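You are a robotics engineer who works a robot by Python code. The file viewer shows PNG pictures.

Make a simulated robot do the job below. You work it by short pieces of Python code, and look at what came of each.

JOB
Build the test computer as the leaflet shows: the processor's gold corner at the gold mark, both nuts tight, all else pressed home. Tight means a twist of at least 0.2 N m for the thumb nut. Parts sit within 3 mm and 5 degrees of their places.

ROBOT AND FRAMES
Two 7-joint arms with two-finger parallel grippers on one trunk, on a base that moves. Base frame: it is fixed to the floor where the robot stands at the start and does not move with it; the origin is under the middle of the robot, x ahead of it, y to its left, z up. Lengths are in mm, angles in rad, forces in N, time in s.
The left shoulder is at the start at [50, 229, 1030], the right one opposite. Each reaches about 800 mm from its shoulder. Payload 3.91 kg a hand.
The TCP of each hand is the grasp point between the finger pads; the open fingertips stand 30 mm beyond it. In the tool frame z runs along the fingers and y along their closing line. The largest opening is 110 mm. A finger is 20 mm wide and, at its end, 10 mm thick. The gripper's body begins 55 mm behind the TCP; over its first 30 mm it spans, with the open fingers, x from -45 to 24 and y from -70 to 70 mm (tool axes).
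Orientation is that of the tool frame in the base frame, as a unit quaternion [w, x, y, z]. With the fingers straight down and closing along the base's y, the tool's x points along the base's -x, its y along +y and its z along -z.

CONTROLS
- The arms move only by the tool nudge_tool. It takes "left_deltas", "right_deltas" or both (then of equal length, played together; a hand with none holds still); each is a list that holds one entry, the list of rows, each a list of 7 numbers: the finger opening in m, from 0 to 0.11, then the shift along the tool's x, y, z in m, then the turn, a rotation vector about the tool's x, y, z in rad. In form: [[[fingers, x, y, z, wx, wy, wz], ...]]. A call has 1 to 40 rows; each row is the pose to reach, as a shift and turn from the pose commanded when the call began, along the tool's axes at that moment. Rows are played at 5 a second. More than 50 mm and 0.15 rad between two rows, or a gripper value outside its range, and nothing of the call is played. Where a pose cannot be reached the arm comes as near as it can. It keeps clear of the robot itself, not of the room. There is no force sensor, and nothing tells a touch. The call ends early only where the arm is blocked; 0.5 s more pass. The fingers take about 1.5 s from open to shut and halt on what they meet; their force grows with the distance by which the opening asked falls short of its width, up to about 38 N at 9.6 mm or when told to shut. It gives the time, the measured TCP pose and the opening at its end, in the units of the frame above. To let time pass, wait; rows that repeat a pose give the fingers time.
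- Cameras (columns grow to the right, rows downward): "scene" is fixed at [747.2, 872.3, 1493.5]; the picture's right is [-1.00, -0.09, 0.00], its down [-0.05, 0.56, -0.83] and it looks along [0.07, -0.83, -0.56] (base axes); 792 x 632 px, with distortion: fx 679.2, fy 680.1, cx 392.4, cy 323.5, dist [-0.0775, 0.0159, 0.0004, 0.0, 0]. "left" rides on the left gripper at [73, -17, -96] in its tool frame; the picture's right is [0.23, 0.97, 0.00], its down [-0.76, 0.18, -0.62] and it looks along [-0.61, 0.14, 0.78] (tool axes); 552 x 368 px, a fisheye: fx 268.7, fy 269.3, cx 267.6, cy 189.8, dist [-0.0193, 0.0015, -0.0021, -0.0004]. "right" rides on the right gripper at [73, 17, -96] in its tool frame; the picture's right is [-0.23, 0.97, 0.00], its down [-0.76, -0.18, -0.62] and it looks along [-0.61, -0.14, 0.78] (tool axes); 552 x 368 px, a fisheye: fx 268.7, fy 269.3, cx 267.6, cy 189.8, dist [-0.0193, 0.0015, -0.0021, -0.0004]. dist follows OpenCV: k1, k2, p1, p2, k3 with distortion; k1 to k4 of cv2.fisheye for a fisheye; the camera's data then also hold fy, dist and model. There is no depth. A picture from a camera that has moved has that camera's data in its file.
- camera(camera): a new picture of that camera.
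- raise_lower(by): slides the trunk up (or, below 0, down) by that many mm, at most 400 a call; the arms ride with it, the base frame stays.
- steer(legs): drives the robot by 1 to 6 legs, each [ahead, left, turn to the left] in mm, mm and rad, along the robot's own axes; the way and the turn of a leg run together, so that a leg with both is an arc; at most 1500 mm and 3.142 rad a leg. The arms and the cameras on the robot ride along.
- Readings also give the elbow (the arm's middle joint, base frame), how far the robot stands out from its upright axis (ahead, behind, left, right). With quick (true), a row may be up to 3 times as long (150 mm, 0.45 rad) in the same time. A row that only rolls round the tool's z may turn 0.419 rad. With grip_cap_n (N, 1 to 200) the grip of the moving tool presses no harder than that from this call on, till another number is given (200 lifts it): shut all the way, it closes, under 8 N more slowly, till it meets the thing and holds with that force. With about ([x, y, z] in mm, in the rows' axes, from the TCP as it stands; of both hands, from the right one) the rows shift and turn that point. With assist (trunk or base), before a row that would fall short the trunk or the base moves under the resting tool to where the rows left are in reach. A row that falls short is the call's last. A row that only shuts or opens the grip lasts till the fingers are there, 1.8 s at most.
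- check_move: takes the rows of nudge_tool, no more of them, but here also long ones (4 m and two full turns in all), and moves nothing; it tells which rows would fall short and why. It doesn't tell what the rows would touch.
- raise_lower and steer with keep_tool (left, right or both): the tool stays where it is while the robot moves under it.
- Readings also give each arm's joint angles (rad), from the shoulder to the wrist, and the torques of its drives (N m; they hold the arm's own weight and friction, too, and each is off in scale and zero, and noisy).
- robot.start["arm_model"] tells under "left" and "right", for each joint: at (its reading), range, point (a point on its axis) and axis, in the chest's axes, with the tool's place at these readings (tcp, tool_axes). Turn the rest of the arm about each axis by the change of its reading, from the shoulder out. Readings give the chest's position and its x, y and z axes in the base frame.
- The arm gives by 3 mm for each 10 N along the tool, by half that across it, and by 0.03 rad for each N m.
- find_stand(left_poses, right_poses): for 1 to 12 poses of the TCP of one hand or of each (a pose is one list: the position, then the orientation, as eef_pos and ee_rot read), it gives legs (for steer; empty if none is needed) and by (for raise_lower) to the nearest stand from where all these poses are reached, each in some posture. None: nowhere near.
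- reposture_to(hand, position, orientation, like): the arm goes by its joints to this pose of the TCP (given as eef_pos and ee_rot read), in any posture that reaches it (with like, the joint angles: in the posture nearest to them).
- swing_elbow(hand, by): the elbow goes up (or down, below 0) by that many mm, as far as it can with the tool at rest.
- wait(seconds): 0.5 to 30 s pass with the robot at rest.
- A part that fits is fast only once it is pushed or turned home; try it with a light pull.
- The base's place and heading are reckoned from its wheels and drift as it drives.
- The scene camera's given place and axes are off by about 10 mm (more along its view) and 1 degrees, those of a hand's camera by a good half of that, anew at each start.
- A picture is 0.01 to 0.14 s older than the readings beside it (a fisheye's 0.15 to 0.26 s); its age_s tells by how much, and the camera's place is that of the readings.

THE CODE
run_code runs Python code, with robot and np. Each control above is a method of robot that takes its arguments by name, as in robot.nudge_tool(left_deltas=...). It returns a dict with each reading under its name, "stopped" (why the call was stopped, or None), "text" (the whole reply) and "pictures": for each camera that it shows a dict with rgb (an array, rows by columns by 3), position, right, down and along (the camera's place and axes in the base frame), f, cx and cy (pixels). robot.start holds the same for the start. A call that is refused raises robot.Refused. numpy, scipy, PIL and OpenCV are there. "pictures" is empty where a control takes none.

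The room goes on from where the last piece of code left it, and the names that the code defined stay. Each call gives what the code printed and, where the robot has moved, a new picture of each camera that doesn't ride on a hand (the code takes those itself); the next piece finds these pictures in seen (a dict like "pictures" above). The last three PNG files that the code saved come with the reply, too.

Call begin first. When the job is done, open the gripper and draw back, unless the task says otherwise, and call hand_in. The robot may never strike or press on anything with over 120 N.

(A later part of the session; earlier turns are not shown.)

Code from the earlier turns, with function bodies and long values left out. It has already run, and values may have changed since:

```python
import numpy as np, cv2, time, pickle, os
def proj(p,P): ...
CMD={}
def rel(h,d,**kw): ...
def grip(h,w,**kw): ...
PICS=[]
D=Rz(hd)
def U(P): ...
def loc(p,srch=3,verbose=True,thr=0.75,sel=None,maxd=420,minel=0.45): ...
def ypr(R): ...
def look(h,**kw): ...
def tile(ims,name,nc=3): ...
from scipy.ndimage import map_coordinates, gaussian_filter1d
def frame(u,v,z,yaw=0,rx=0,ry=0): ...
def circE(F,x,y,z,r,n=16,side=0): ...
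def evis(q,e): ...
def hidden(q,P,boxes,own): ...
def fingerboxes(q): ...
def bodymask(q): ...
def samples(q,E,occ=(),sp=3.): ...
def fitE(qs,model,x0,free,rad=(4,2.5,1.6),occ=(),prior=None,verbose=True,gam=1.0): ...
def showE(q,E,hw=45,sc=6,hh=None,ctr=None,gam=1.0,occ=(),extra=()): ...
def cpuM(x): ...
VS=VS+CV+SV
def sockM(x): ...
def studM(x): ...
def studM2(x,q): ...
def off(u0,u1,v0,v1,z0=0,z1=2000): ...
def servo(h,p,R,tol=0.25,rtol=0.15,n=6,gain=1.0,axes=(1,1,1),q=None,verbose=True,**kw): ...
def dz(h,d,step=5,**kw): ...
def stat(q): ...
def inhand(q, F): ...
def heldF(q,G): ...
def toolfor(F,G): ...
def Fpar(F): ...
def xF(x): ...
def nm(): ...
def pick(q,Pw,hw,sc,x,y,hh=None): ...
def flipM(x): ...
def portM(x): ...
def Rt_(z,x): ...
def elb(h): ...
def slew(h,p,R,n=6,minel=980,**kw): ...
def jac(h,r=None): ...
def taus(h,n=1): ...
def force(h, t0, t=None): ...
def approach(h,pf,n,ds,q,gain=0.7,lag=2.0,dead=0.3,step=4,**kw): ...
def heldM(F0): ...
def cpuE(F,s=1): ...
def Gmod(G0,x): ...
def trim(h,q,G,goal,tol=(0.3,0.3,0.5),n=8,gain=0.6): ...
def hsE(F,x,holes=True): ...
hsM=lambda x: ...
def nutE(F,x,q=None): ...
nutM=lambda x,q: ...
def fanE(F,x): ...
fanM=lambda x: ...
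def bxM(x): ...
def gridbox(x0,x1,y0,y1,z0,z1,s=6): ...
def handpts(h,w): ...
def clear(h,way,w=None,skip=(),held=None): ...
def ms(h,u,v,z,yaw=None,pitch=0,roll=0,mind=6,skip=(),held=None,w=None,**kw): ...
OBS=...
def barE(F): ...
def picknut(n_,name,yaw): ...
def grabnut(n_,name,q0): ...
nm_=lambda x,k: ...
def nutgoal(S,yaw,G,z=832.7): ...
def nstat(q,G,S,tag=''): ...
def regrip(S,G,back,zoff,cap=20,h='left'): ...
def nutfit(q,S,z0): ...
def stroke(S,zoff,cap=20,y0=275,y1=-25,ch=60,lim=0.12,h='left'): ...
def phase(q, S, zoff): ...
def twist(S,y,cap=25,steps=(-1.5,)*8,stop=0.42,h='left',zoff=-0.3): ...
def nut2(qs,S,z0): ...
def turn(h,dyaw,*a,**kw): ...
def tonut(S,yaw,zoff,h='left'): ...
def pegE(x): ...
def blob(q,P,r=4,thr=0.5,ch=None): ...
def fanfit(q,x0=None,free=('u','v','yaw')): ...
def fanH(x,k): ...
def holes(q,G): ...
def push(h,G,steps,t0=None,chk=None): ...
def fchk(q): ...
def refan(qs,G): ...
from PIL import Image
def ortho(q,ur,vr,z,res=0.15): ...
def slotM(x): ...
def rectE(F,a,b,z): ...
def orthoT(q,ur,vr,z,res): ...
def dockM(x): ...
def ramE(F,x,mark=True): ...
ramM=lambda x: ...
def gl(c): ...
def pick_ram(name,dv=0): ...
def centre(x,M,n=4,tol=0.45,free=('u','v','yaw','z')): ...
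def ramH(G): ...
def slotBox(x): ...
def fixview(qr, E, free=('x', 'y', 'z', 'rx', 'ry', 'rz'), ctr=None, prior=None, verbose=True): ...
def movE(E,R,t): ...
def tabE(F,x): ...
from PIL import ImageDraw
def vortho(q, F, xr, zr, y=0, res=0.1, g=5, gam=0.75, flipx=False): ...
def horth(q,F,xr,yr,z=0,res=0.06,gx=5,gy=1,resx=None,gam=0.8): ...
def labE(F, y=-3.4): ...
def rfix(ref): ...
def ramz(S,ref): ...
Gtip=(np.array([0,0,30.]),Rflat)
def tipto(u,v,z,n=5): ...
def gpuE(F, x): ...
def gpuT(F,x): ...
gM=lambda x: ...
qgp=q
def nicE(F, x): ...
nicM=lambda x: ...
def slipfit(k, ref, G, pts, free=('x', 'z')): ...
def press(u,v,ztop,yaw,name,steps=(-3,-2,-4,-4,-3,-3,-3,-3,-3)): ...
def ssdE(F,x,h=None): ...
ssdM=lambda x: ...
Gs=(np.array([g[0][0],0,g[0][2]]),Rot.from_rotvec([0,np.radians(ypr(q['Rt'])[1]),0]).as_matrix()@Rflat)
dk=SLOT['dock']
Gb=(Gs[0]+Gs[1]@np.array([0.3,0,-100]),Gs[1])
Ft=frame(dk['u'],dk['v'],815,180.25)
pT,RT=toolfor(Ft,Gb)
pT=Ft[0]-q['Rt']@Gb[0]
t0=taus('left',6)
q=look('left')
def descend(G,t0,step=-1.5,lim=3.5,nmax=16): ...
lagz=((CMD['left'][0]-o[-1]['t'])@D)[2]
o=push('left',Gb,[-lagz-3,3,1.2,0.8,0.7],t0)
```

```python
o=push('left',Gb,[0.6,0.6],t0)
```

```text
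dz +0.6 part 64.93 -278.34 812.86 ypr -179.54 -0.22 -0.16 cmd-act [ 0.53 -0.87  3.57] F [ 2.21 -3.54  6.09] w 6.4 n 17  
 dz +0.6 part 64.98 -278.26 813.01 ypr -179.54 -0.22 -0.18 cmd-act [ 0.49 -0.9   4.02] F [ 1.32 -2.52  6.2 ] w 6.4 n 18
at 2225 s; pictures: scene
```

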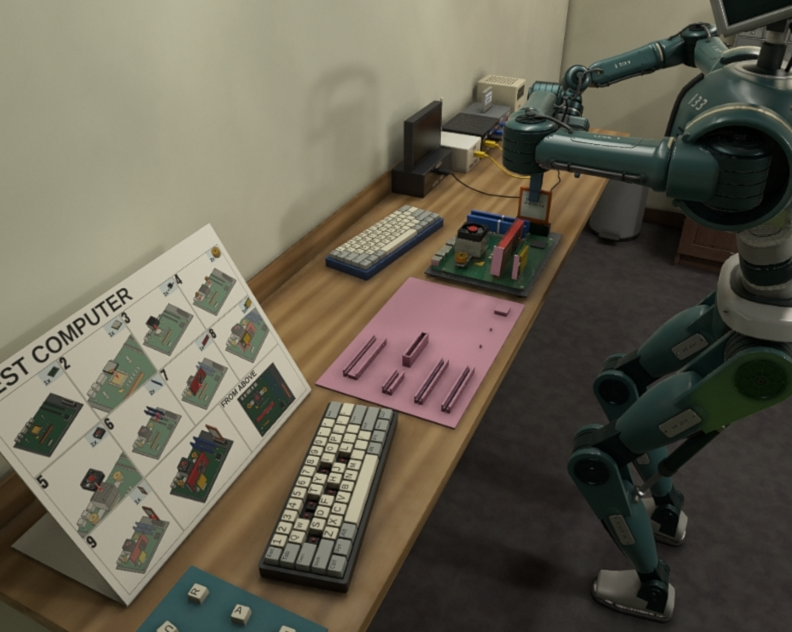

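```python
o=push('left',Gb,[-4,-4,-4],t0)
lagz=((CMD['left'][0]-o[-1]['t'])@D)[2]; dz('left',-lagz-0.5)
grip('left',24); dz('left',55,step=8); q=look('left')
OBS['ssdA']=(28,101,-283,-274,800,916); off(24,106,-290,-266,830,2000)
grip('left',110); ms('left',66,-278,1010,0.25,step=12)
for i,k in enumerate(VS): 
    if U(k['t'])[1]>330: print(i,k['cam'],U(k['t']).round(0),np.round(ypr(k['Rt'])))
import glob; print(sorted(glob.glob('*.png'))[:200])
```

```text
dz -4.0 part 64.93 -278.31 812.92 ypr -179.54 -0.21 -0.17 cmd-act [ 0.54 -0.89  0.11] F [ 1.58 -3.32 -2.67] w 6.4 n 18  
 dz -4.0 part 64.86 -278.58 813.13 ypr -179.64 -0.22 0.03 cmd-act [ 0.59 -0.98 -4.1 ] F [  3.33  -2.46 -11.31] w 6.4 n 16  
 dz -4.0 part 65.26 -278.71 812.92 ypr -179.55 -0.07 0.10 cmd-act [ 0.47 -0.98 -7.89] F [  1.43  -3.35 -15.87] w 6.4 n 17  
loc left 954 n 15 e 0.17 uvz [  66.28 -278.84  971.58] ypr [ 0.47 -0.14  0.06] vs read [ 0.51 -0.1  -0.49]
['a.png', 'b.png', 'c.png', 'l1.png', 'leaf.png', 'left.png', 'p001.png', 'p002.png', 'p003.png', 'p004.png', 'p005.png', 'p006.png', 'p007.png', 'p008.png', 'p009.png', 'p010.png', 'p011.png', 'p012.png', 'p013.png', 'p014.png', 'p015.png', 'p016.png', 'p017.png', 'p018.png', 'p019.png', 'p020.png', 'p021.png', 'p022.png', 'p023.png', 'p024.png', 'p025.png', 'p026.png', 'p027.png', 'p028.png', 'p029.png', 'p030.png', 'p031.png', 'p032.png', 'p033.png', 'p034.png', 'p035.png', 'p036.png', 'p037.png', 'p038.png', 'p039.png', 'p040.png', 'p041.png', 'p042.png', 'p043.png', 'p044.png', 'p045.png', 'p046.png', 'p047.png', 'p048.png', 'p049.png', 'p050.png', 'p051.png', 'p052.png', 'p053.png', 'p054.png', 'p055.png', 'p056.png', 'p057.png', 'p058.png', 'p059.png', 'p060.png', 'p061.png', 'p062.png', 'p063.png', 'p064.png', 'p065.png', 'p066.png', 'p067.png',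 'p068.png', 'p069.png', 'p070.png', 'p071.png', 'p072.png', 'p073.png', 'p074.png', 'p075.png', 'p076.png', 'p077.png', 'p078.png', 'p079.png', 'p080.png', 'p081.png', 'p082.png', 'p083.png', 'p084.png', 'p085.png', 'p086.png', 'p087.png', 'p088.png', 'p089.png', 'p090.png', 'p091.png', 'r1.png', 'right.png', 's1.png']
at 2234 s; pictures: scene
```

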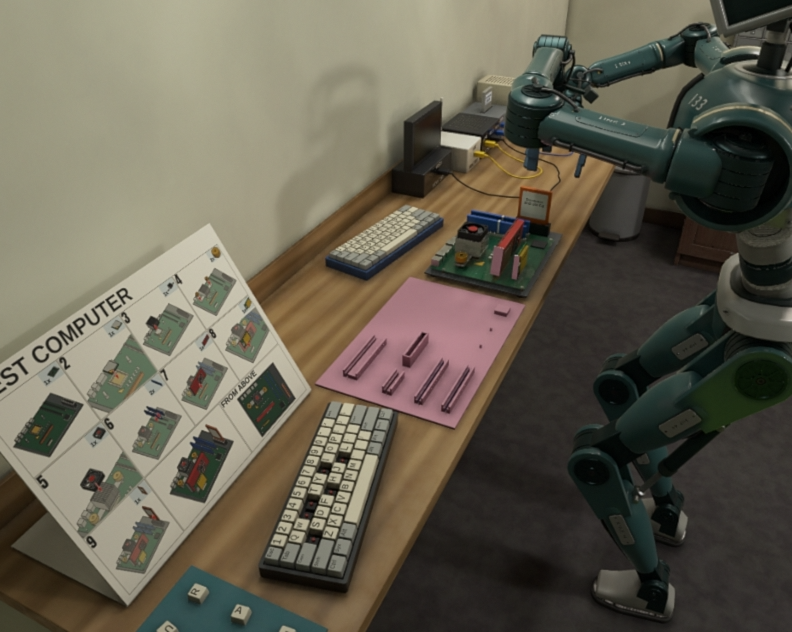

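```python
print(type(PICS),len(PICS))
it=PICS.items() if isinstance(PICS,dict) else enumerate(PICS)
for i,k in it:
    if 'tcp' in k and k['cam']!='scene' and k['tcp'] is not None and U(np.array(k['tcp']))[1]>345: print(i,k['cam'],k['tag'],U(np.array(k['tcp'])).round(0),np.round(ypr(k['R'])))
print(Image.open('leaf.png').size)
```

```text
<class 'list'> 955
0 left leaf [ 184.  549. 1080.] [10. 35. -0.]
1 left leaf [ 276.  475. 1036.] [-5. 35.  0.]
2 left leaf [ 250.  575. 1035.] [-1. 35.  0.]
3 left leaf [ 246.  670. 1032.] [14. 35. -0.]
4 left leaf [229. 670. 947.] [14. 35. -0.]
5 left leaf [213. 574. 922.] [-0. 35. -0.]
6 left leaf [216. 451. 923.] [-5. 35. -0.]
(1320, 1680)
at 2234 s; pictures: none, as the robot has not moved
```

View /workdir/runs/start0/leaf.png

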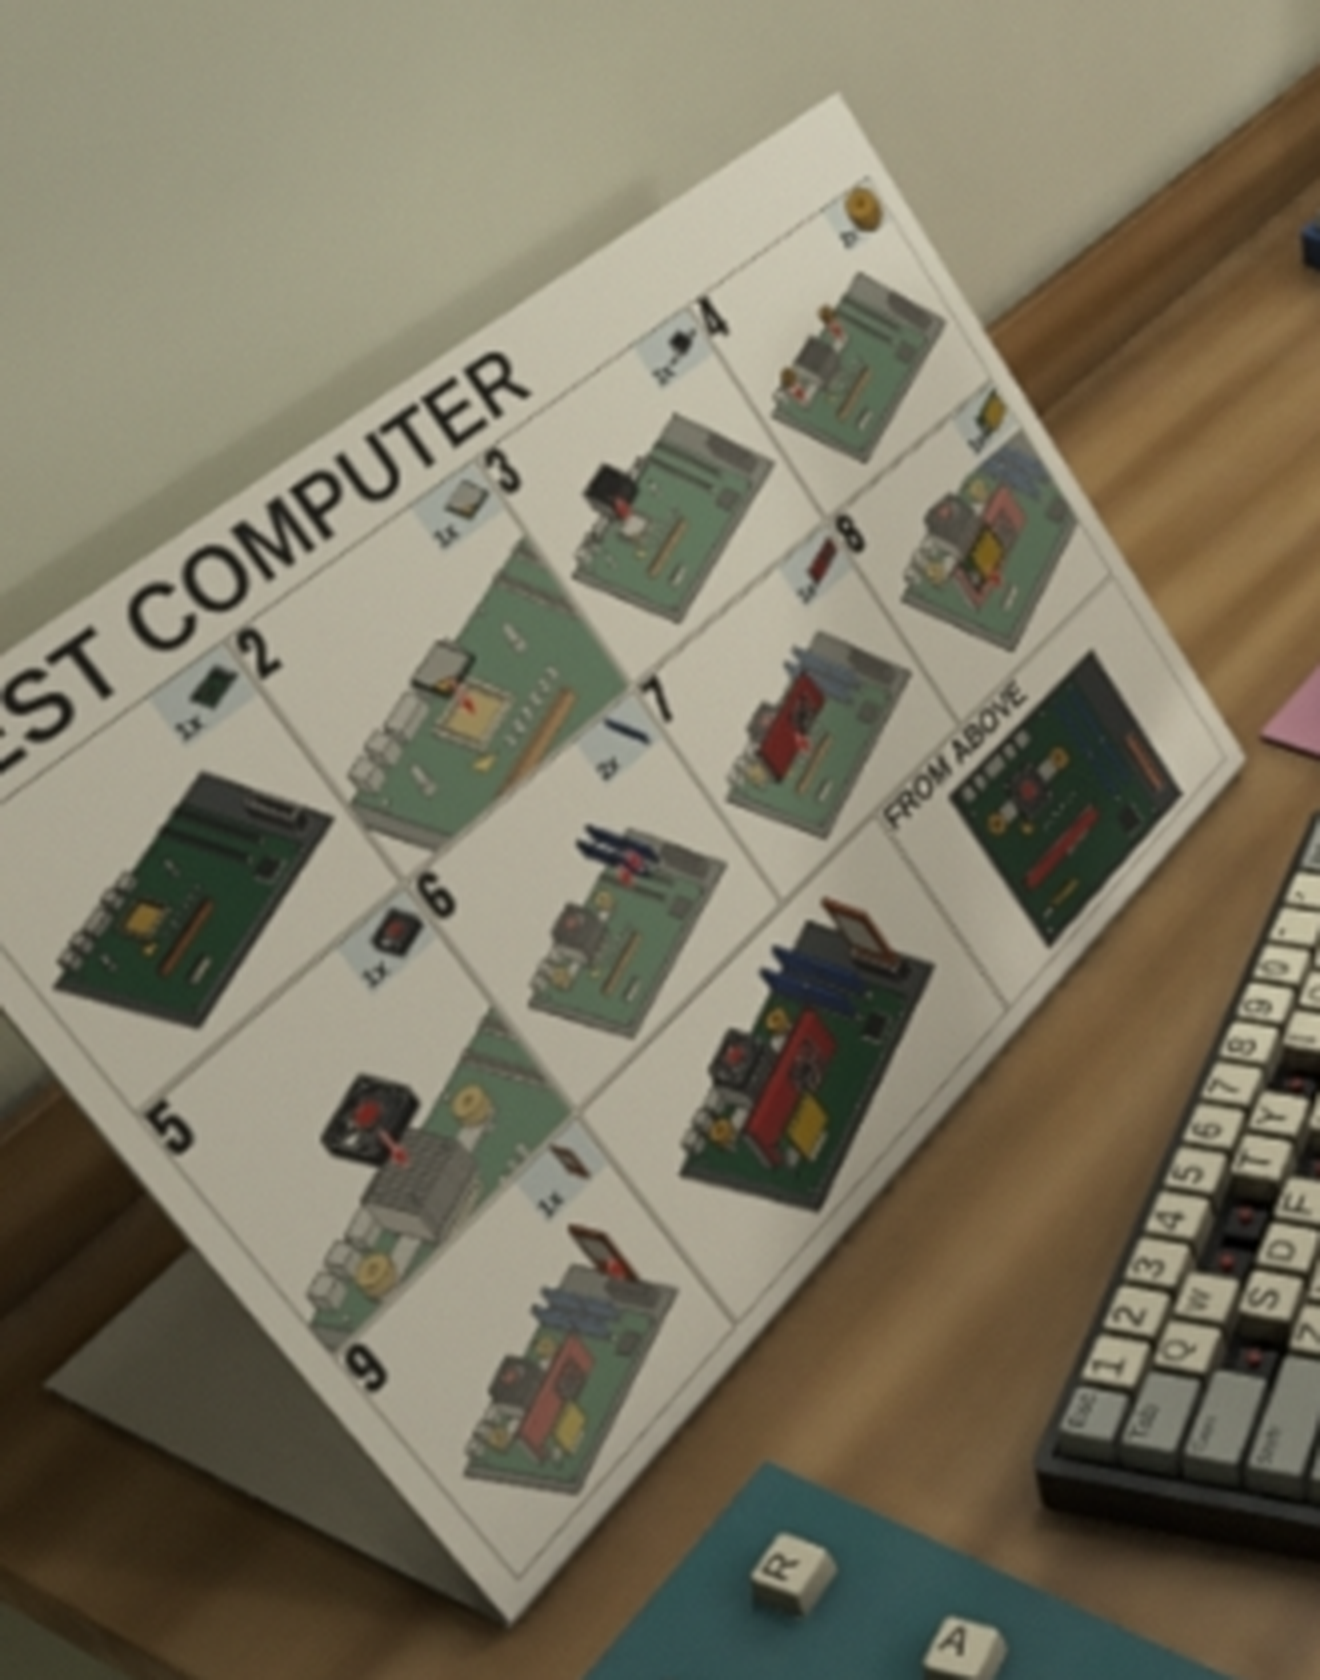

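```python
ims=[]
for i in (5,6,1):
    a=PICS[i]['rgb'][::-1,::-1]; ims.append(Image.fromarray(a[90:368,110:440]).resize((990,834),Image.LANCZOS))
tile(ims,nm(),2)
```

```text
at 2234 s; pictures: p092.png
```

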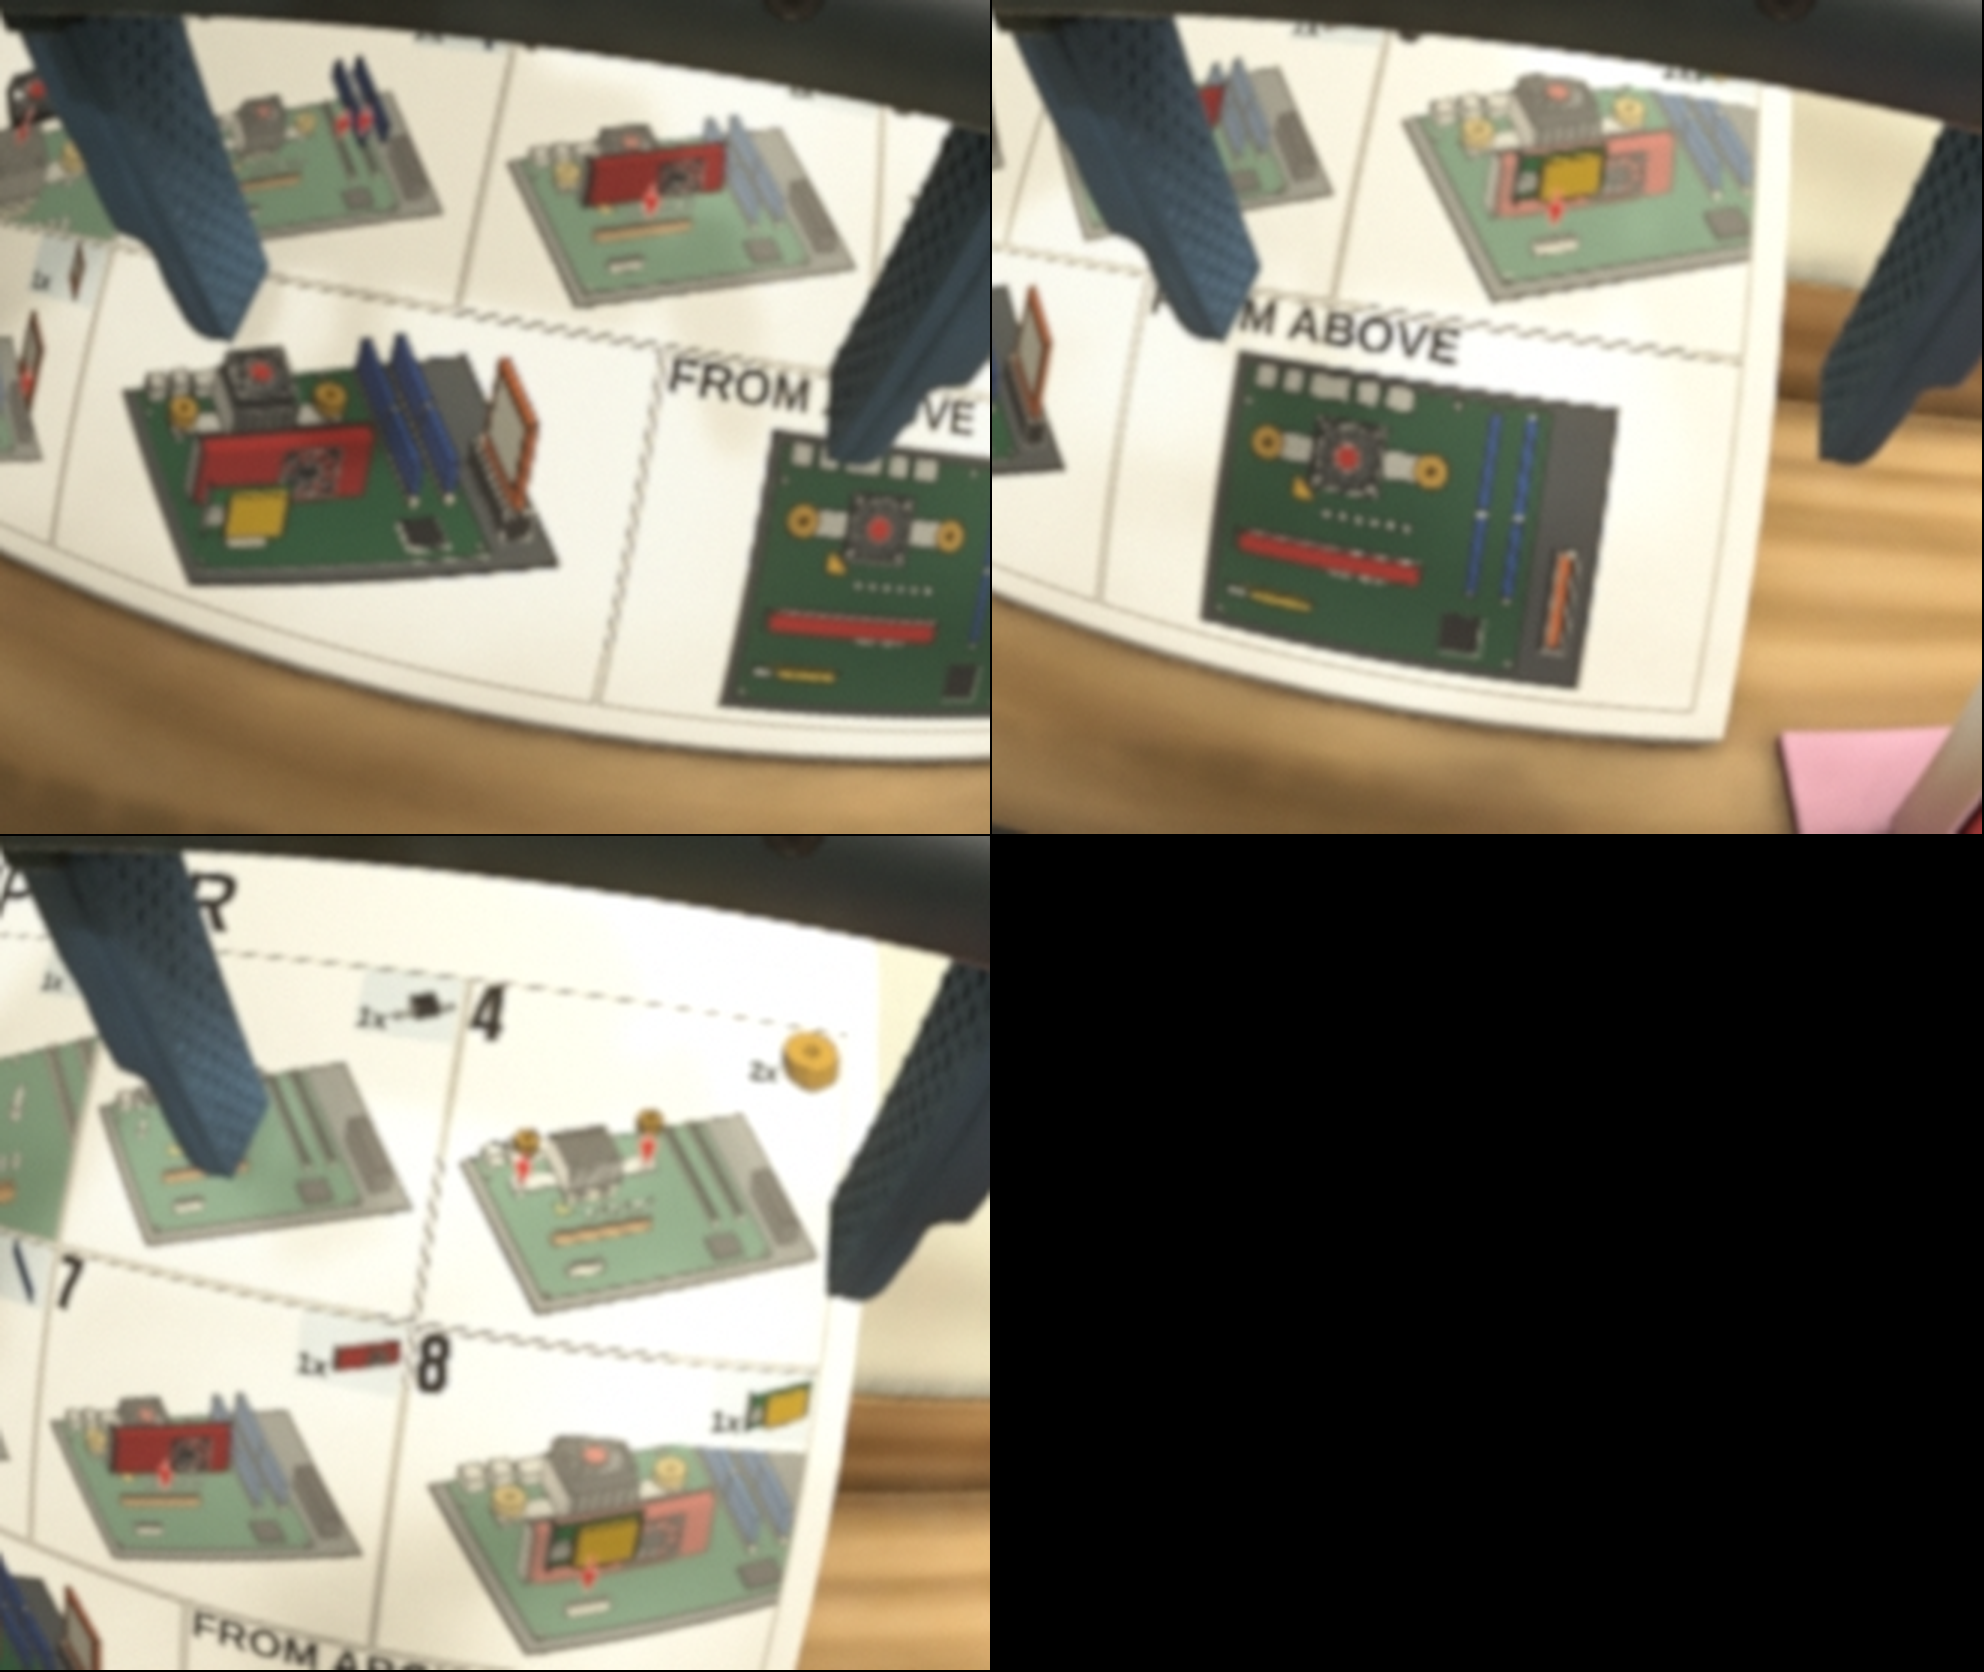

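```python
print([ (i,round(U(np.array(PICS[i]['tcp']))[0],1),round(U(np.array(PICS[i]['tcp']))[2])) for i in range(868,891)])
print(PICS[880].keys())
def prof(k,F,xr,yr,z=0):
    xs=np.linspace(xr[0],xr[1],60); ys=np.arange(yr[0],yr[1],0.05)
    X,Y=np.meshgrid(xs,ys); P=F[0]+np.stack([X,Y,np.full_like(X,z)],-1).reshape(-1,3)@F[1].T
    uv=proj(k,P); a=k['rgb'].astype(float)
    v=np.stack([map_coordinates(a[...,c],[uv[:,1],uv[:,0]],order=3) for c in range(3)],1).reshape(len(ys),len(xs),3).mean(1)
    return ys,v
Fg=frame(75.75,-104.65,886.3,-89.75); Fn2=frame(31.66,-72.87,876.5,-89.75)
res_=[]
for i in range(872,890):
    p=PICS[i]; k=loc(p,verbose=False); t=U(k['t']); rd=U(np.array(p['tcp']))
    if t[0]>60 and t[0]<90:
        ys,v=prof(k,Fg,(30,65),(-18,-11)); g_=np.abs(np.gradient(gaussian_filter1d(v[:,0]-v[:,1],6))); w=np.clip(g_-0.6*g_.max(),0,None); e=(w*ys).sum()/w.sum()
        print(i,'gpu tcp loc',t,'read',rd,'n',k['n'],'front edge y %.2f'%e)
    elif t[0]<40:
        ys,v=prof(k,Fn2,(15,27),(-10,-2),z=-5.8); g_=np.abs(np.gradient(gaussian_filter1d(v[:,0]-v[:,2],6))); w=np.clip(g_-0.6*g_.max(),0,None); e=(w*ys).sum()/w.sum()
        print(i,'nic tcp loc',t,'read',rd,'n',k['n'],'front edge y %.2f'%e)
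```

```text
[(868, np.float64(129.0), 885), (869, np.float64(74.3), 924), (870, np.float64(74.6), 920), (871, np.float64(74.9), 918), (872, np.float64(74.1), 919), (873, np.float64(74.3), 918), (874, np.float64(76.0), 918), (875, np.float64(75.5), 918), (876, np.float64(76.2), 918), (877, np.float64(75.4), 918), (878, np.float64(76.3), 918), (879, np.float64(76.4), 918), (880, np.float64(75.1), 918), (881, np.float64(30.8), 911), (882, np.float64(30.8), 908), (883, np.float64(30.8), 908), (884, np.float64(30.4), 908), (885, np.float64(30.3), 908), (886, np.float64(31.2), 909), (887, np.float64(30.9), 909), (888, np.float64(31.8), 908), (889, np.float64(31.2), 908), (890, np.float64(38.9), 959)]
dict_keys(['position', 'right', 'down', 'along', 'f', 'cx', 'cy', 'fy', 'dist', 'model', 'age_s', 'rgb', 'cam', 'tag', 'id', 'tcp', 'R', 'w', 'q', 'mask', 'g'])
872 gpu tcp loc [  74.52 -105.66  918.28] read [  74.12 -105.51  918.6 ] n 25 front edge y -17.43
873 gpu tcp loc [  74.65 -105.7   918.27] read [  74.25 -105.57  918.5 ] n 26 front edge y -17.38
874 gpu tcp loc [  75.35 -105.77  918.  ] read [  75.99 -106.53  917.9 ] n 27 front edge y -17.04
875 gpu tcp loc [  74.92 -105.88  917.98] read [  75.49 -106.61  917.8 ] n 27 front edge y -17.20
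876 gpu tcp loc [  75.71 -105.66  918.03] read [  76.25 -106.65  917.8 ] n 27 front edge y -16.68
877 gpu tcp loc [  74.94 -105.68  918.09] read [  75.36 -106.55  917.8 ] n 27 front edge y -17.16
878 gpu tcp loc [  76.01 -105.83  918.21] read [  76.34 -106.62  917.8 ] n 30 front edge y -16.39
879 gpu tcp loc [  75.91 -105.85  918.13] read [  76.37 -106.71  917.8 ] n 30 front edge y -16.43
880 gpu tcp loc [  74.71 -105.66  918.22] read [  75.12 -105.04  918.5 ] n 25 front edge y -17.40
881 nic tcp loc [ 31.18 -72.37 911.76] read [ 30.8  -72.85 910.6 ] n 27 front edge y -7.22
882 nic tcp loc [ 31.08 -72.47 908.46] read [ 30.78 -73.07 908.3 ] n 25 front edge y -7.42
883 nic tcp loc [ 31.71 -72.48 908.24] read [ 30.8  -72.85 908.2 ] n 23 front edge y -6.96
884 nic tcp loc [ 31.18 -72.26 908.29] read [ 30.36 -72.8  908.2 ] n 25 front edge y -7.18
885 nic tcp loc [ 31.   -72.38 908.3 ] read [ 30.34 -73.33 908.3 ] n 25 front edge y -7.40
886 nic tcp loc [ 32.12 -72.32 908.15] read [ 31.24 -72.58 909.1 ] n 24 front edge y -7.01
887 nic tcp loc [ 31.8  -72.51 908.15] read [ 30.86 -72.72 909.1 ] n 25 front edge y -7.04
888 nic tcp loc [ 31.18 -72.9  908.05] read [ 31.76 -73.13 907.8 ] n 24 front edge y -7.59
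889 nic tcp loc [ 30.66 -72.62 908.2 ] read [ 31.25 -72.9  907.9 ] n 24 front edge y -7.05
at 2234 s; pictures: none, as the robot has not moved
```

```python
ims=[]
for i in (869,872,876,878,880):
    k=loc(PICS[i],verbose=False); ims.append(horth(k,Fg,(20,80),(-24,10),z=0,res=0.06,resx=0.1,gy=2))
ims.append(horth(qgp,Fg,(20,80),(-24,10),z=0,res=0.06,resx=0.1,gy=2))
tile(ims,nm(),3)
```

```text
at 2234 s; pictures: p093.png
```

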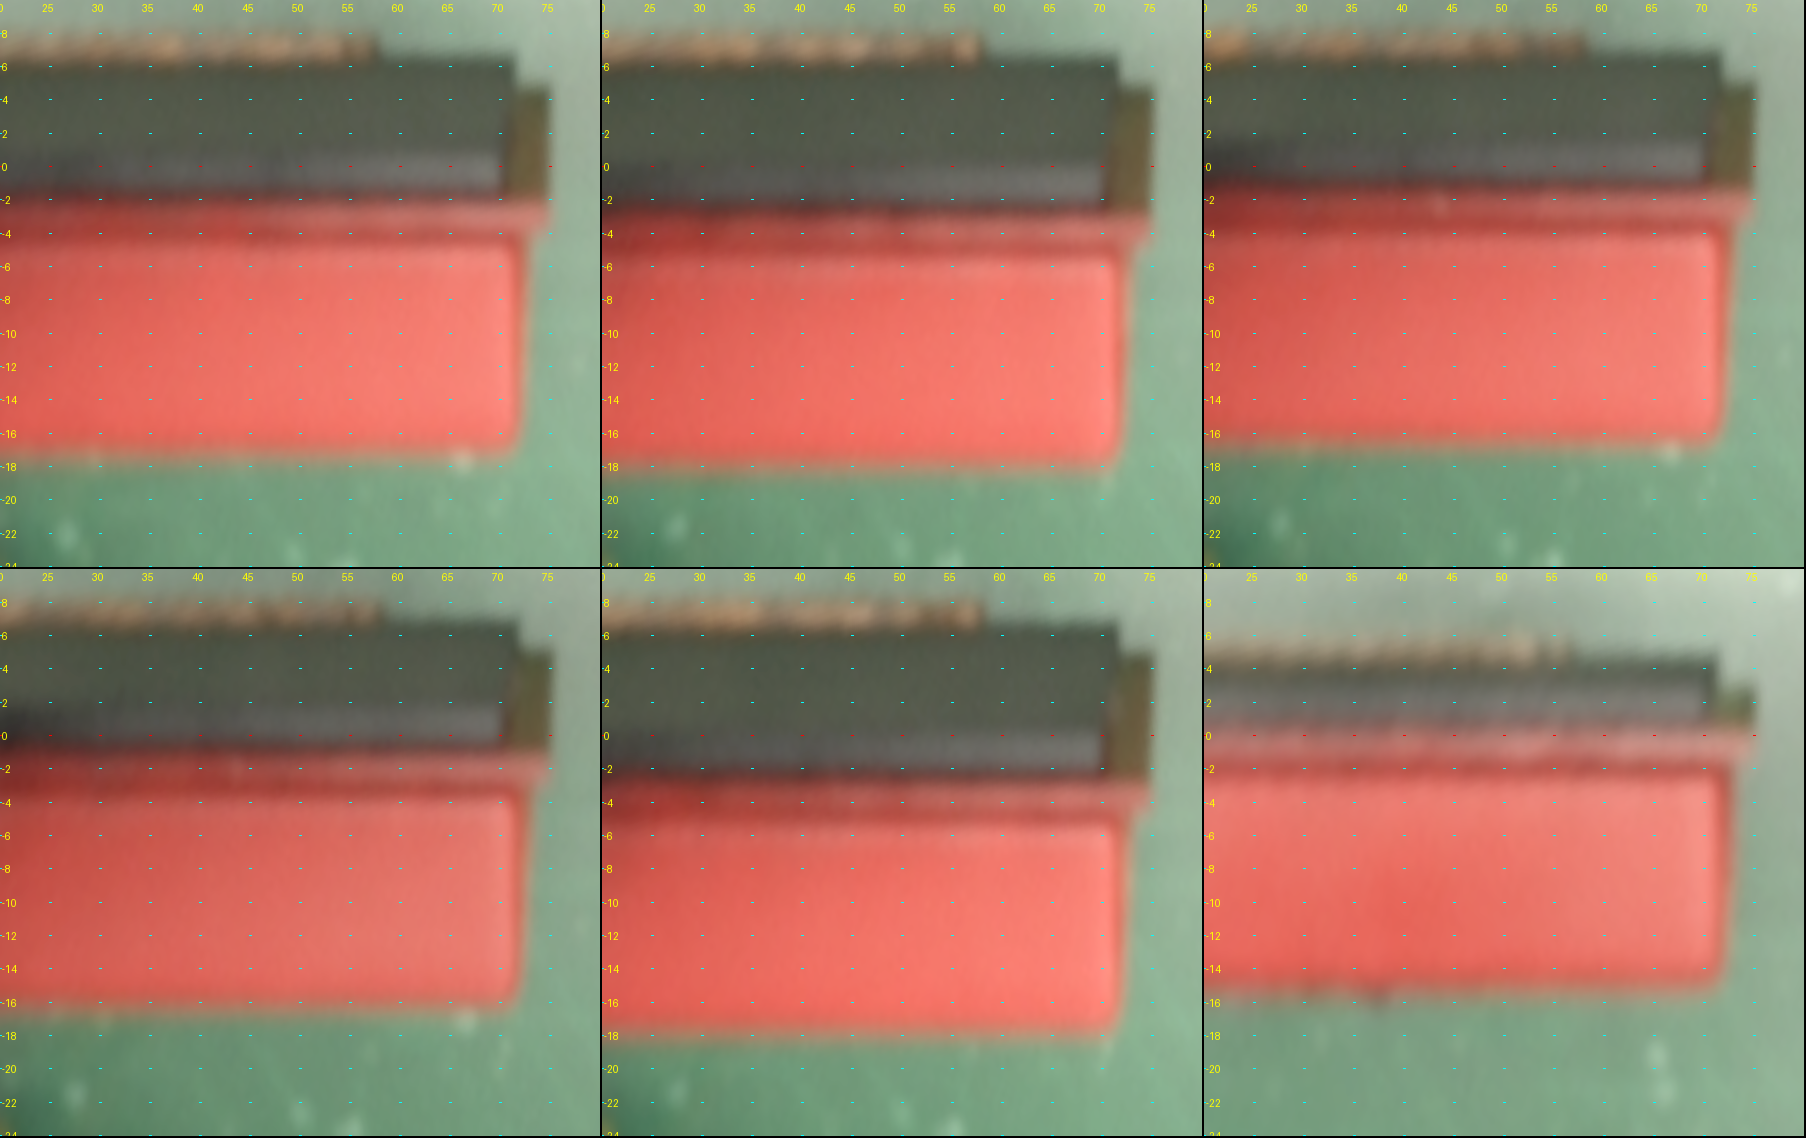

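```python
def topedge(k,F,xr,yr,ch,z=0):
    ys,v=prof(k,F,xr,yr,z); g_=np.abs(np.gradient(gaussian_filter1d(v@np.array(ch,float),6))); w=np.clip(g_-0.6*g_.max(),0,None); return (w*ys).sum()/w.sum()
ms('left',66,-200,1010,45,step=20); ms('left',58,-104,990,90,step=20); ms('left',58,-104,950,90,step=15)
ka=look('left'); ms('left',14,-72,945,90,step=15); kb=look('left')
ms('left',60,-100,965,180,step=20); ms('left',92,-104,960,270,step=20); kc=look('left')
ms('left',48,-72,950,270,step=15); kd=look('left')
tile([horth(k,Fg,(-85,85),(-24,12),z=0,res=0.12,resx=0.1,gy=2) for k in (ka,kc)]+[horth(k,Fn2,(-85,85),(-12,12),z=1,res=0.08,resx=0.1,gy=2) for k in (kb,kd)],nm(),1)
print(robot.wait(seconds=0.5)['text'][:200])
```

```text
loc left 955 n 36 e 0.20 uvz [  56.83 -103.41  948.71] ypr [89.93 -0.19  0.01] vs read [-0.12 -0.11 -0.52]
loc left 956 n 14 e 0.26 uvz [ 12.48 -71.61 943.01] ypr [90.03  0.11 -0.01] vs read [-0.33 -0.56 -0.02]
loc left 957 n 53 e 0.18 uvz [  90.92 -104.19  960.12] ypr [-90.38  -0.19  -0.02] vs read [ 0.13 -0.49 -0.7 ]
loc left 958 n 45 e 0.13 uvz [ 49.12 -71.72 950.8 ] ypr [-89.91  -0.08   0.14] vs read [0.02 0.36 0.17]
t: 2252.7
left_eef_pos: [616.7, -296.9, 950.6]
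left_ee_rot: [0.001, 0.819, 0.573, 0.001]
left_gripper_width: 109.7
left_joint angles: [1.504, 0.632, -1.478, 2.009, -1.599, 1.644, 2.944]
left_joint tor
at 2253 s; pictures: scene, p094.png
```

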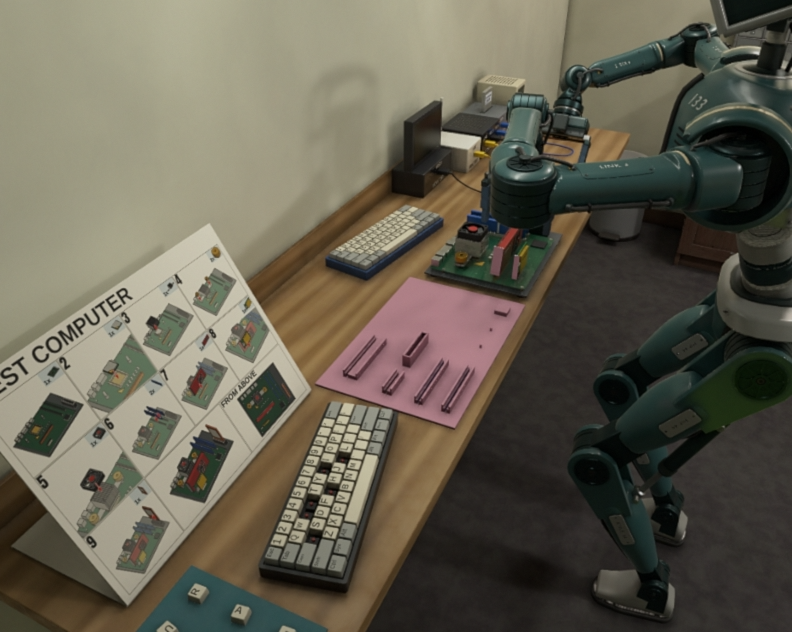

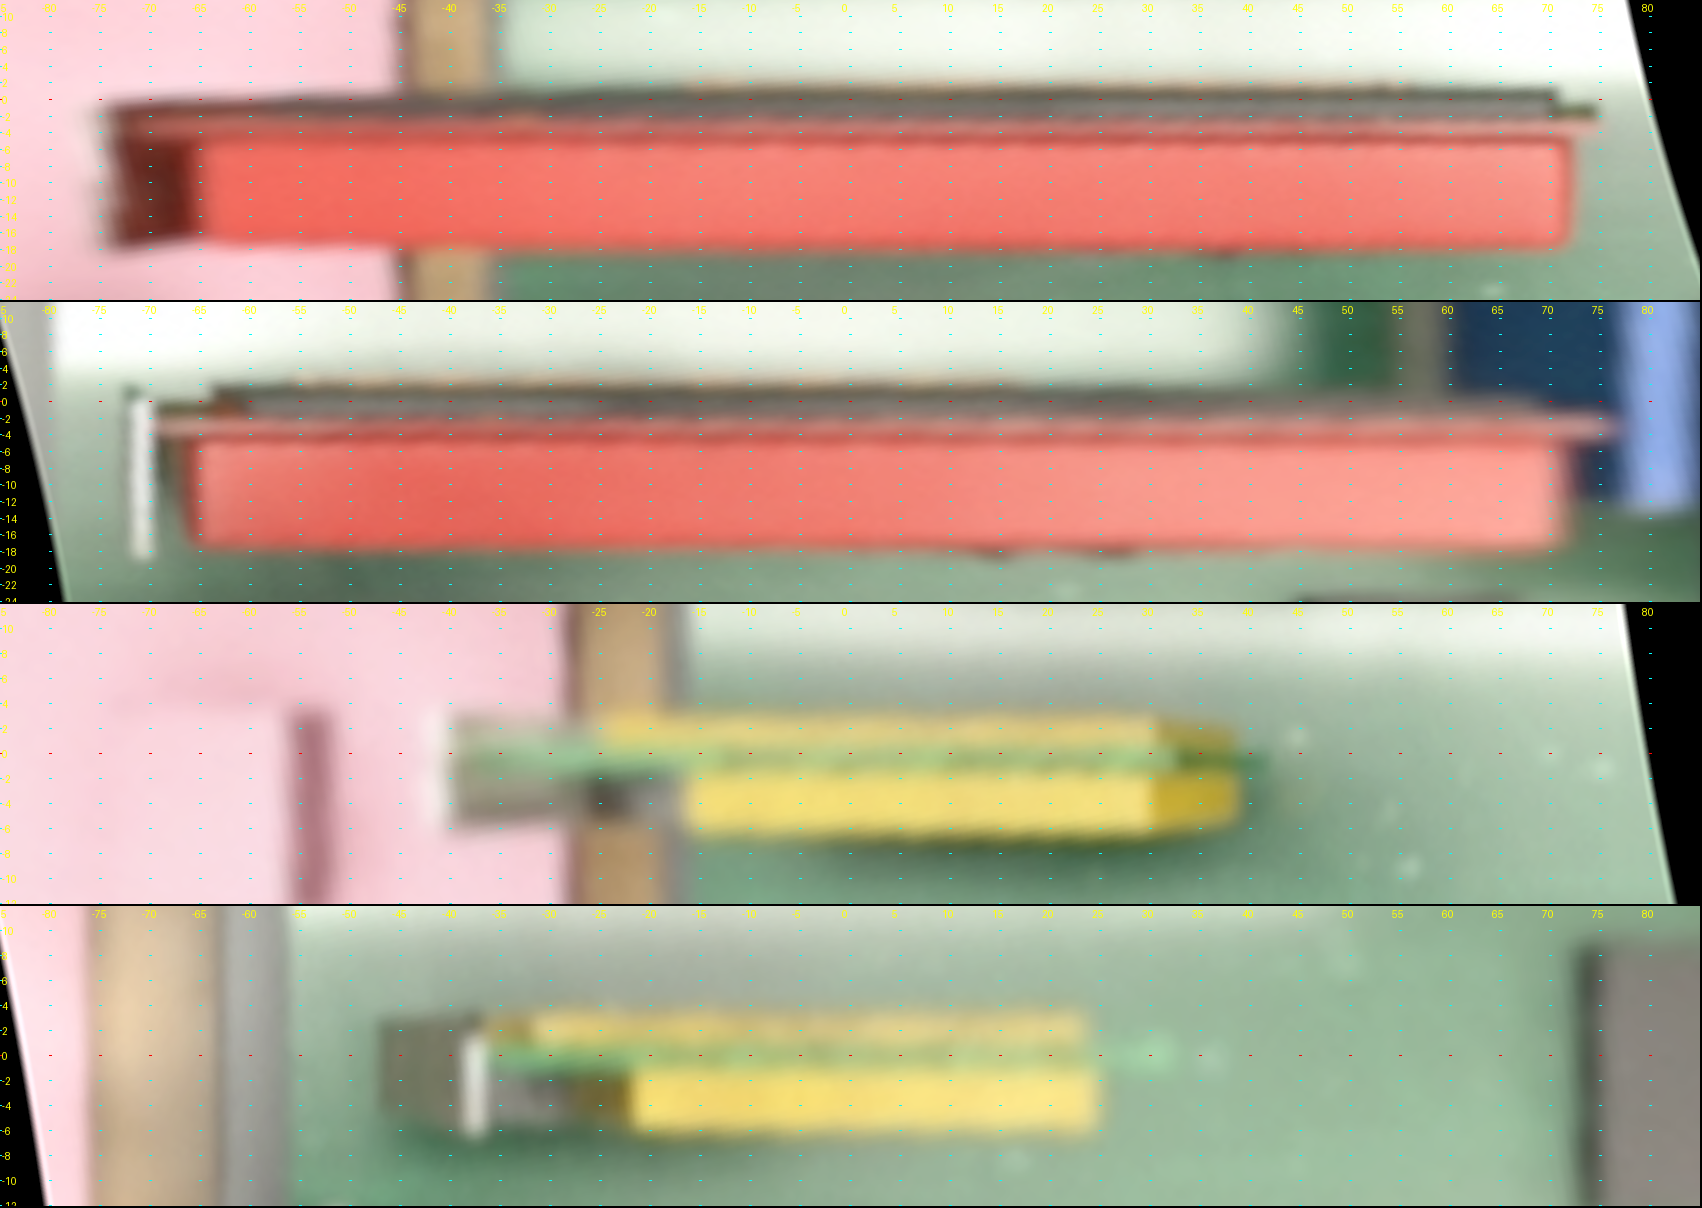

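```python
for i in (788,789,806,808,812,824,840,849,850,869,880,881,890,893,895,955):
    p=PICS[i]
    if p['cam']!='left': continue
    k=loc(p,verbose=False); c=U(np.array(k['position']))
    try:
        if c[0]>66:
            e=topedge(k,Fg,(30,62),(-21,-11),(1,-1,0)); print(i,'cam',c.round(0),'n',k['n'],'front edge lean %.2f'%(e+14.55))
        else:
            e=topedge(k,Fg,(30,62),(-5,4),(1,-1,0),z=1.9); print(i,'cam',c.round(0),'n',k['n'],'pcb rear edge lean %.2f'%(e-0.8))
    except Exception as ex: print(i,ex)
```

```text
788 cam [  86. -180.  992.] n 20 front edge lean -0.82
789 cam [  85. -182. 1043.] n 36 front edge lean -0.82
806 cam [  39. -260. 1045.] n 29 pcb rear edge lean -1.04
808 cam [  48. -146.  998.] n 11 pcb rear edge lean -2.78
812 cam [  47. -147.  991.] n 11 pcb rear edge lean -2.63
824 cam [  47. -148.  984.] n 11 pcb rear edge lean -3.74
840 cam [  48. -148.  979.] n 11 pcb rear edge lean -4.62
849 cam [  47. -148.  978.] n 10 pcb rear edge lean -4.80
850 cam [  48. -148. 1022.] n 12 pcb rear edge lean -4.74
869 cam [  91. -181. 1018.] n 30 front edge lean -2.78
880 cam [  92. -182. 1013.] n 25 front edge lean -3.33
881 cam [ -12. -138. 1006.] n 27 pcb rear edge lean -3.27
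890 cam [ -37. -105. 1053.] n 15 pcb rear edge lean -2.70
893 cam [  77. -165. 1055.] n 34 front edge lean -3.56
895 cam [  33.   -5. 1055.] n 44 pcb rear edge lean -3.00
955 cam [  74. -179. 1044.] n 36 front edge lean -3.66
at 2253 s; pictures: none, as the robot has not moved
```

```python
ims=[]
for i in (789,806,808,824,840,850,869,881,955):
    k=loc(PICS[i],verbose=False); im=horth(k,Fg,(25,85),(-24,10),z=0,res=0.08,resx=0.1,gy=2); ImageDraw.Draw(im).text((20,400),str(i),fill=(255,255,255)); ims.append(im)
tile(ims,nm(),3)
```

```text
at 2253 s; pictures: p095.png
```

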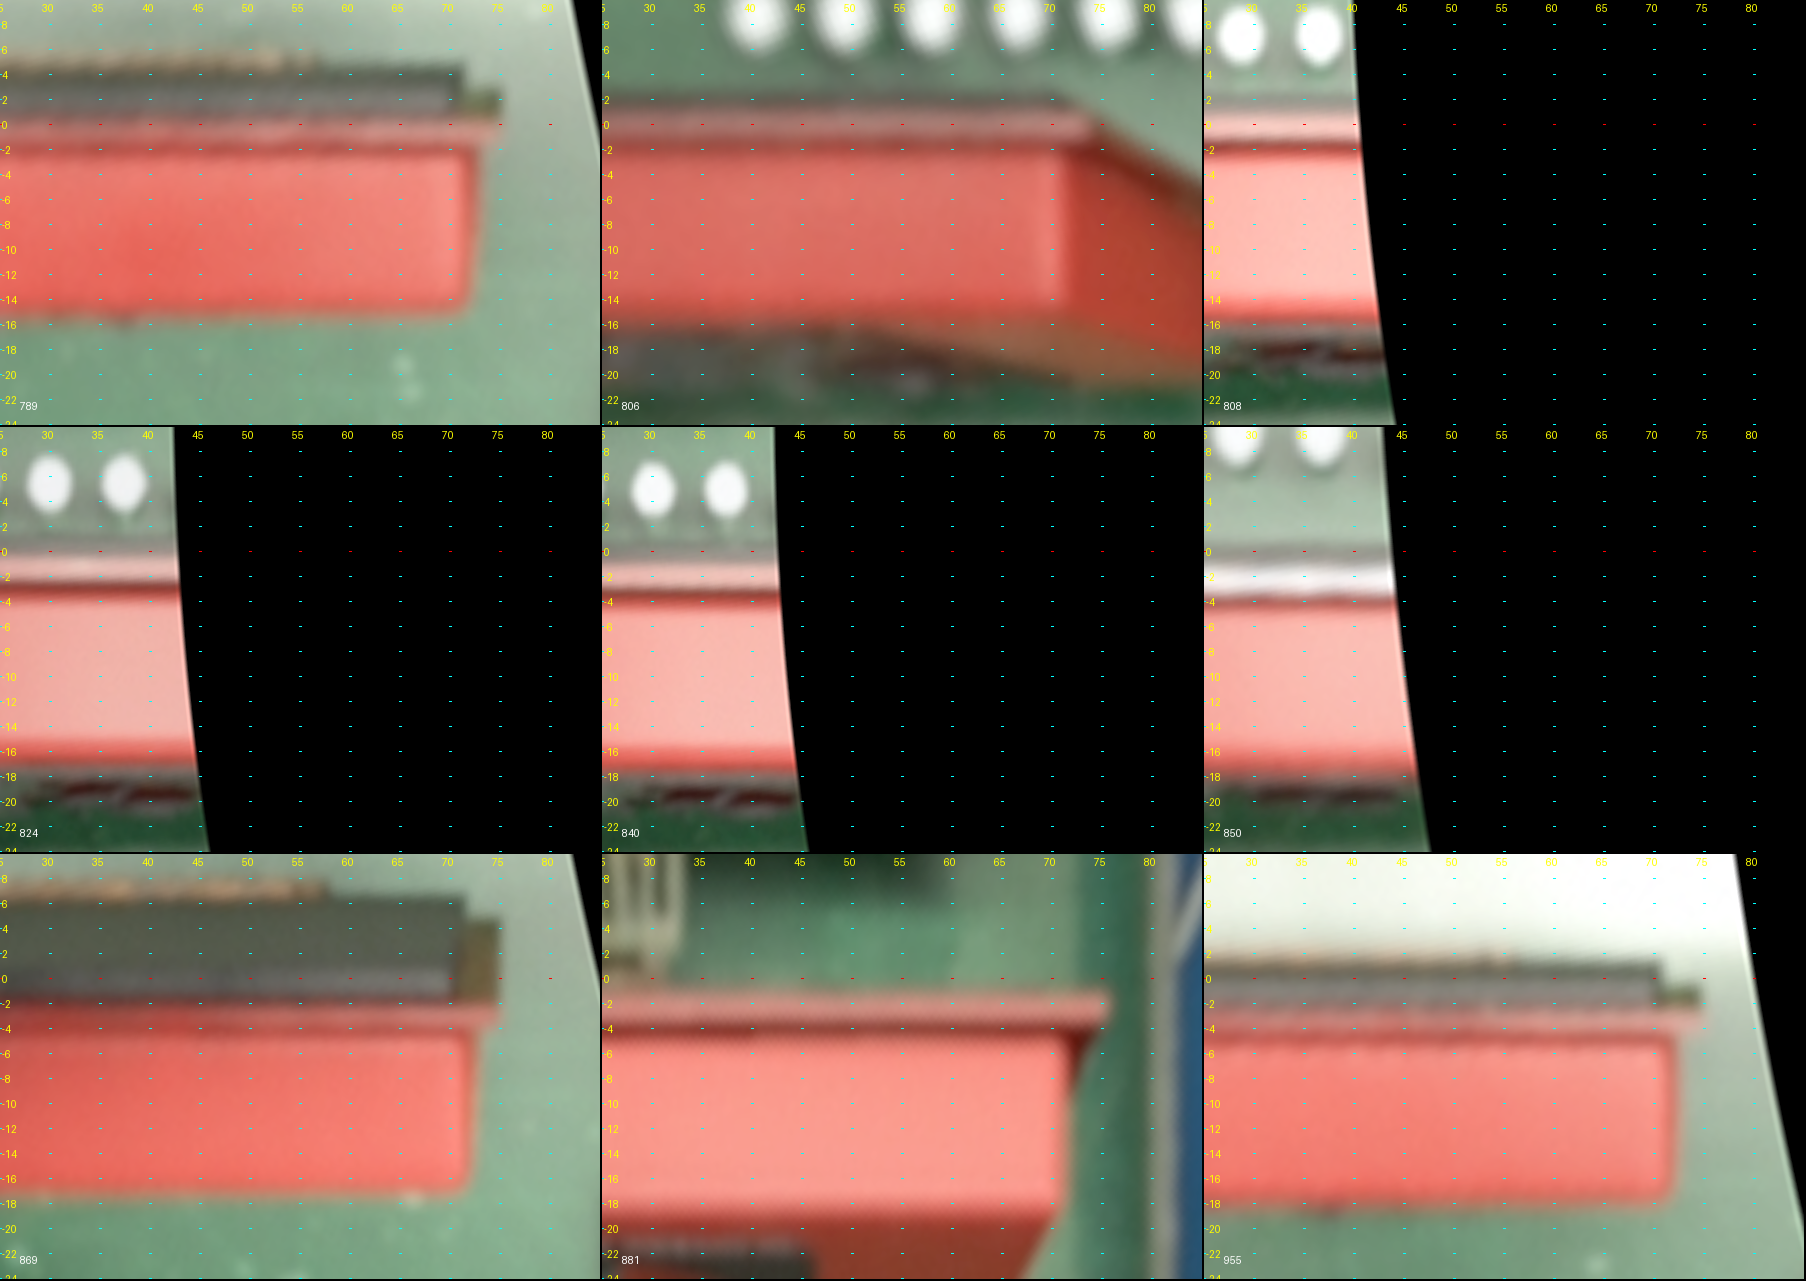

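```python
OBS['gpuA']=(56,80,-180,-28,800,892)
ms('left',48,-72,965,270,step=15); grip('left',0); ms('left',27.5,-72.9,965,90.25,step=20)
ms('left',27.5,-72.9,914,90.25,step=8,skip=('nicA',)); q=tipto(27.5,-72.9,882,n=3)
def nicedge(k): return 'rear plate edge %.2f front %.2f'%(topedge(k,Fn2,(18,28),(2.2,6.5),(1,0,-1),z=-6.0),topedge(k,Fn2,(18,28),(-9,-3),(1,0,-1),z=-5))
print(nicedge(q)); t0=taus('left',6)
o=push('left',Gtip,[-3,-3,-3],t0,nicedge); WB=[q,o[-1]]
for d in (1,1,1,-1.5,-1.5,-1,-1,-1,1.5,1.5):
    rel('left',D@np.array([d,0,0.])); k=look('left',verbose=False); WB.append(k); print(d,'tip',U(heldF(k,Gtip)[0]),'cmd-act',(CMD['left'][0]-k['t'])@D,'F',force('left',t0),nicedge(k))
tile([horth(WB[i],Fn2,(10,45),(-10,10),z=0,res=0.05,resx=0.06,gy=1) for i in (0,4,9)],nm(),3)
```

```text
trim 0 [-0.88 -0.37 -3.45] w 0.0 n 13
  trim 1 [-0.81 -0.32 -0.26] w 0.0 n 13
  trim 2 [-0.92 -0.36 -0.35] w 0.0 n 13
  trim 3 [ 0.03  0.02 -1.36] w 0.0 n 13
rear plate edge 3.60 front -6.37
 dz -3.0 part 26.76 -73.38 879.28 ypr -89.47 -0.12 0.06 cmd-act [-1.31 -0.42 -1.04] F [ 0.53 -1.04  0.45] w 0.0 n 11  rear plate edge 3.67 front -6.32
 dz -3.0 part 27.01 -73.37 878.13 ypr -89.46 -0.12 0.17 cmd-act [-1.51 -0.43 -2.89] F [ 0.05 -0.45 -3.04] w 0.0 n 11  rear plate edge 3.64 front -6.35
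 dz -3.0 part 26.97 -73.36 878.29 ypr -89.46 -0.24 0.35 cmd-act [-1.37 -0.5  -6.05] F [ 0.26  1.13 -8.59] w 0.0 n 11  rear plate edge 3.62 front -6.39
1 tip [ 28.25 -73.18 878.11] cmd-act [-1.71 -0.72 -5.86] F [ 0.37  1.91 -9.16] rear plate edge 4.67 front -5.27
1 tip [ 29.64 -73.19 878.19] cmd-act [-2.05 -0.71 -5.95] F [  0.85   1.57 -11.07] rear plate edge 4.52 front -4.12
1 tip [ 29.74 -73.17 878.08] cmd-act [-1.17 -0.75 -5.84] F [ 0.65  0.27 -9.28] rear plate edge 4.35 front -4.04
-1.5 tip [ 29.68 -73.18 878.15] cmd-act [-2.62 -0.73 -5.9 ] F [  0.96   0.75 -10.15] rear plate edge 4.46 front -4.08
-1.5 tip [ 28.02 -73.2  878.12] cmd-act [-2.45 -0.69 -5.88] F [-0.4   0.24 -8.15] rear plate edge 4.38 front -5.48
-1 tip [ 26.82 -73.28 878.16] cmd-act [-2.2  -0.59 -5.92] F [ 0.25 -0.61 -9.09] rear plate edge 3.42 front -6.51
-1 tip [ 26.28 -73.33 878.02] cmd-act [-2.59 -0.51 -5.77] F [-0.6   0.21 -9.63] rear plate edge 3.12 front -6.92
-1 tip [ 25.09 -73.41 878.06] cmd-act [-2.39 -0.39 -5.82] F [-0.31 -1.39 -8.44] rear plate edge 3.68 front -6.60
1.5 tip [ 25.82 -73.43 878.09] cmd-act [-1.66 -0.37 -5.85] F [ 0.09 -1.89 -8.62] rear plate edge 3.00 front -7.28
1.5 tip [ 26.92 -73.49 878.15] cmd-act [-1.32 -0.27 -5.91] F [ 0.7  -1.14 -8.84] rear plate edge 3.53 front -6.40
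at 2282 s; pictures: scene, p096.png
```

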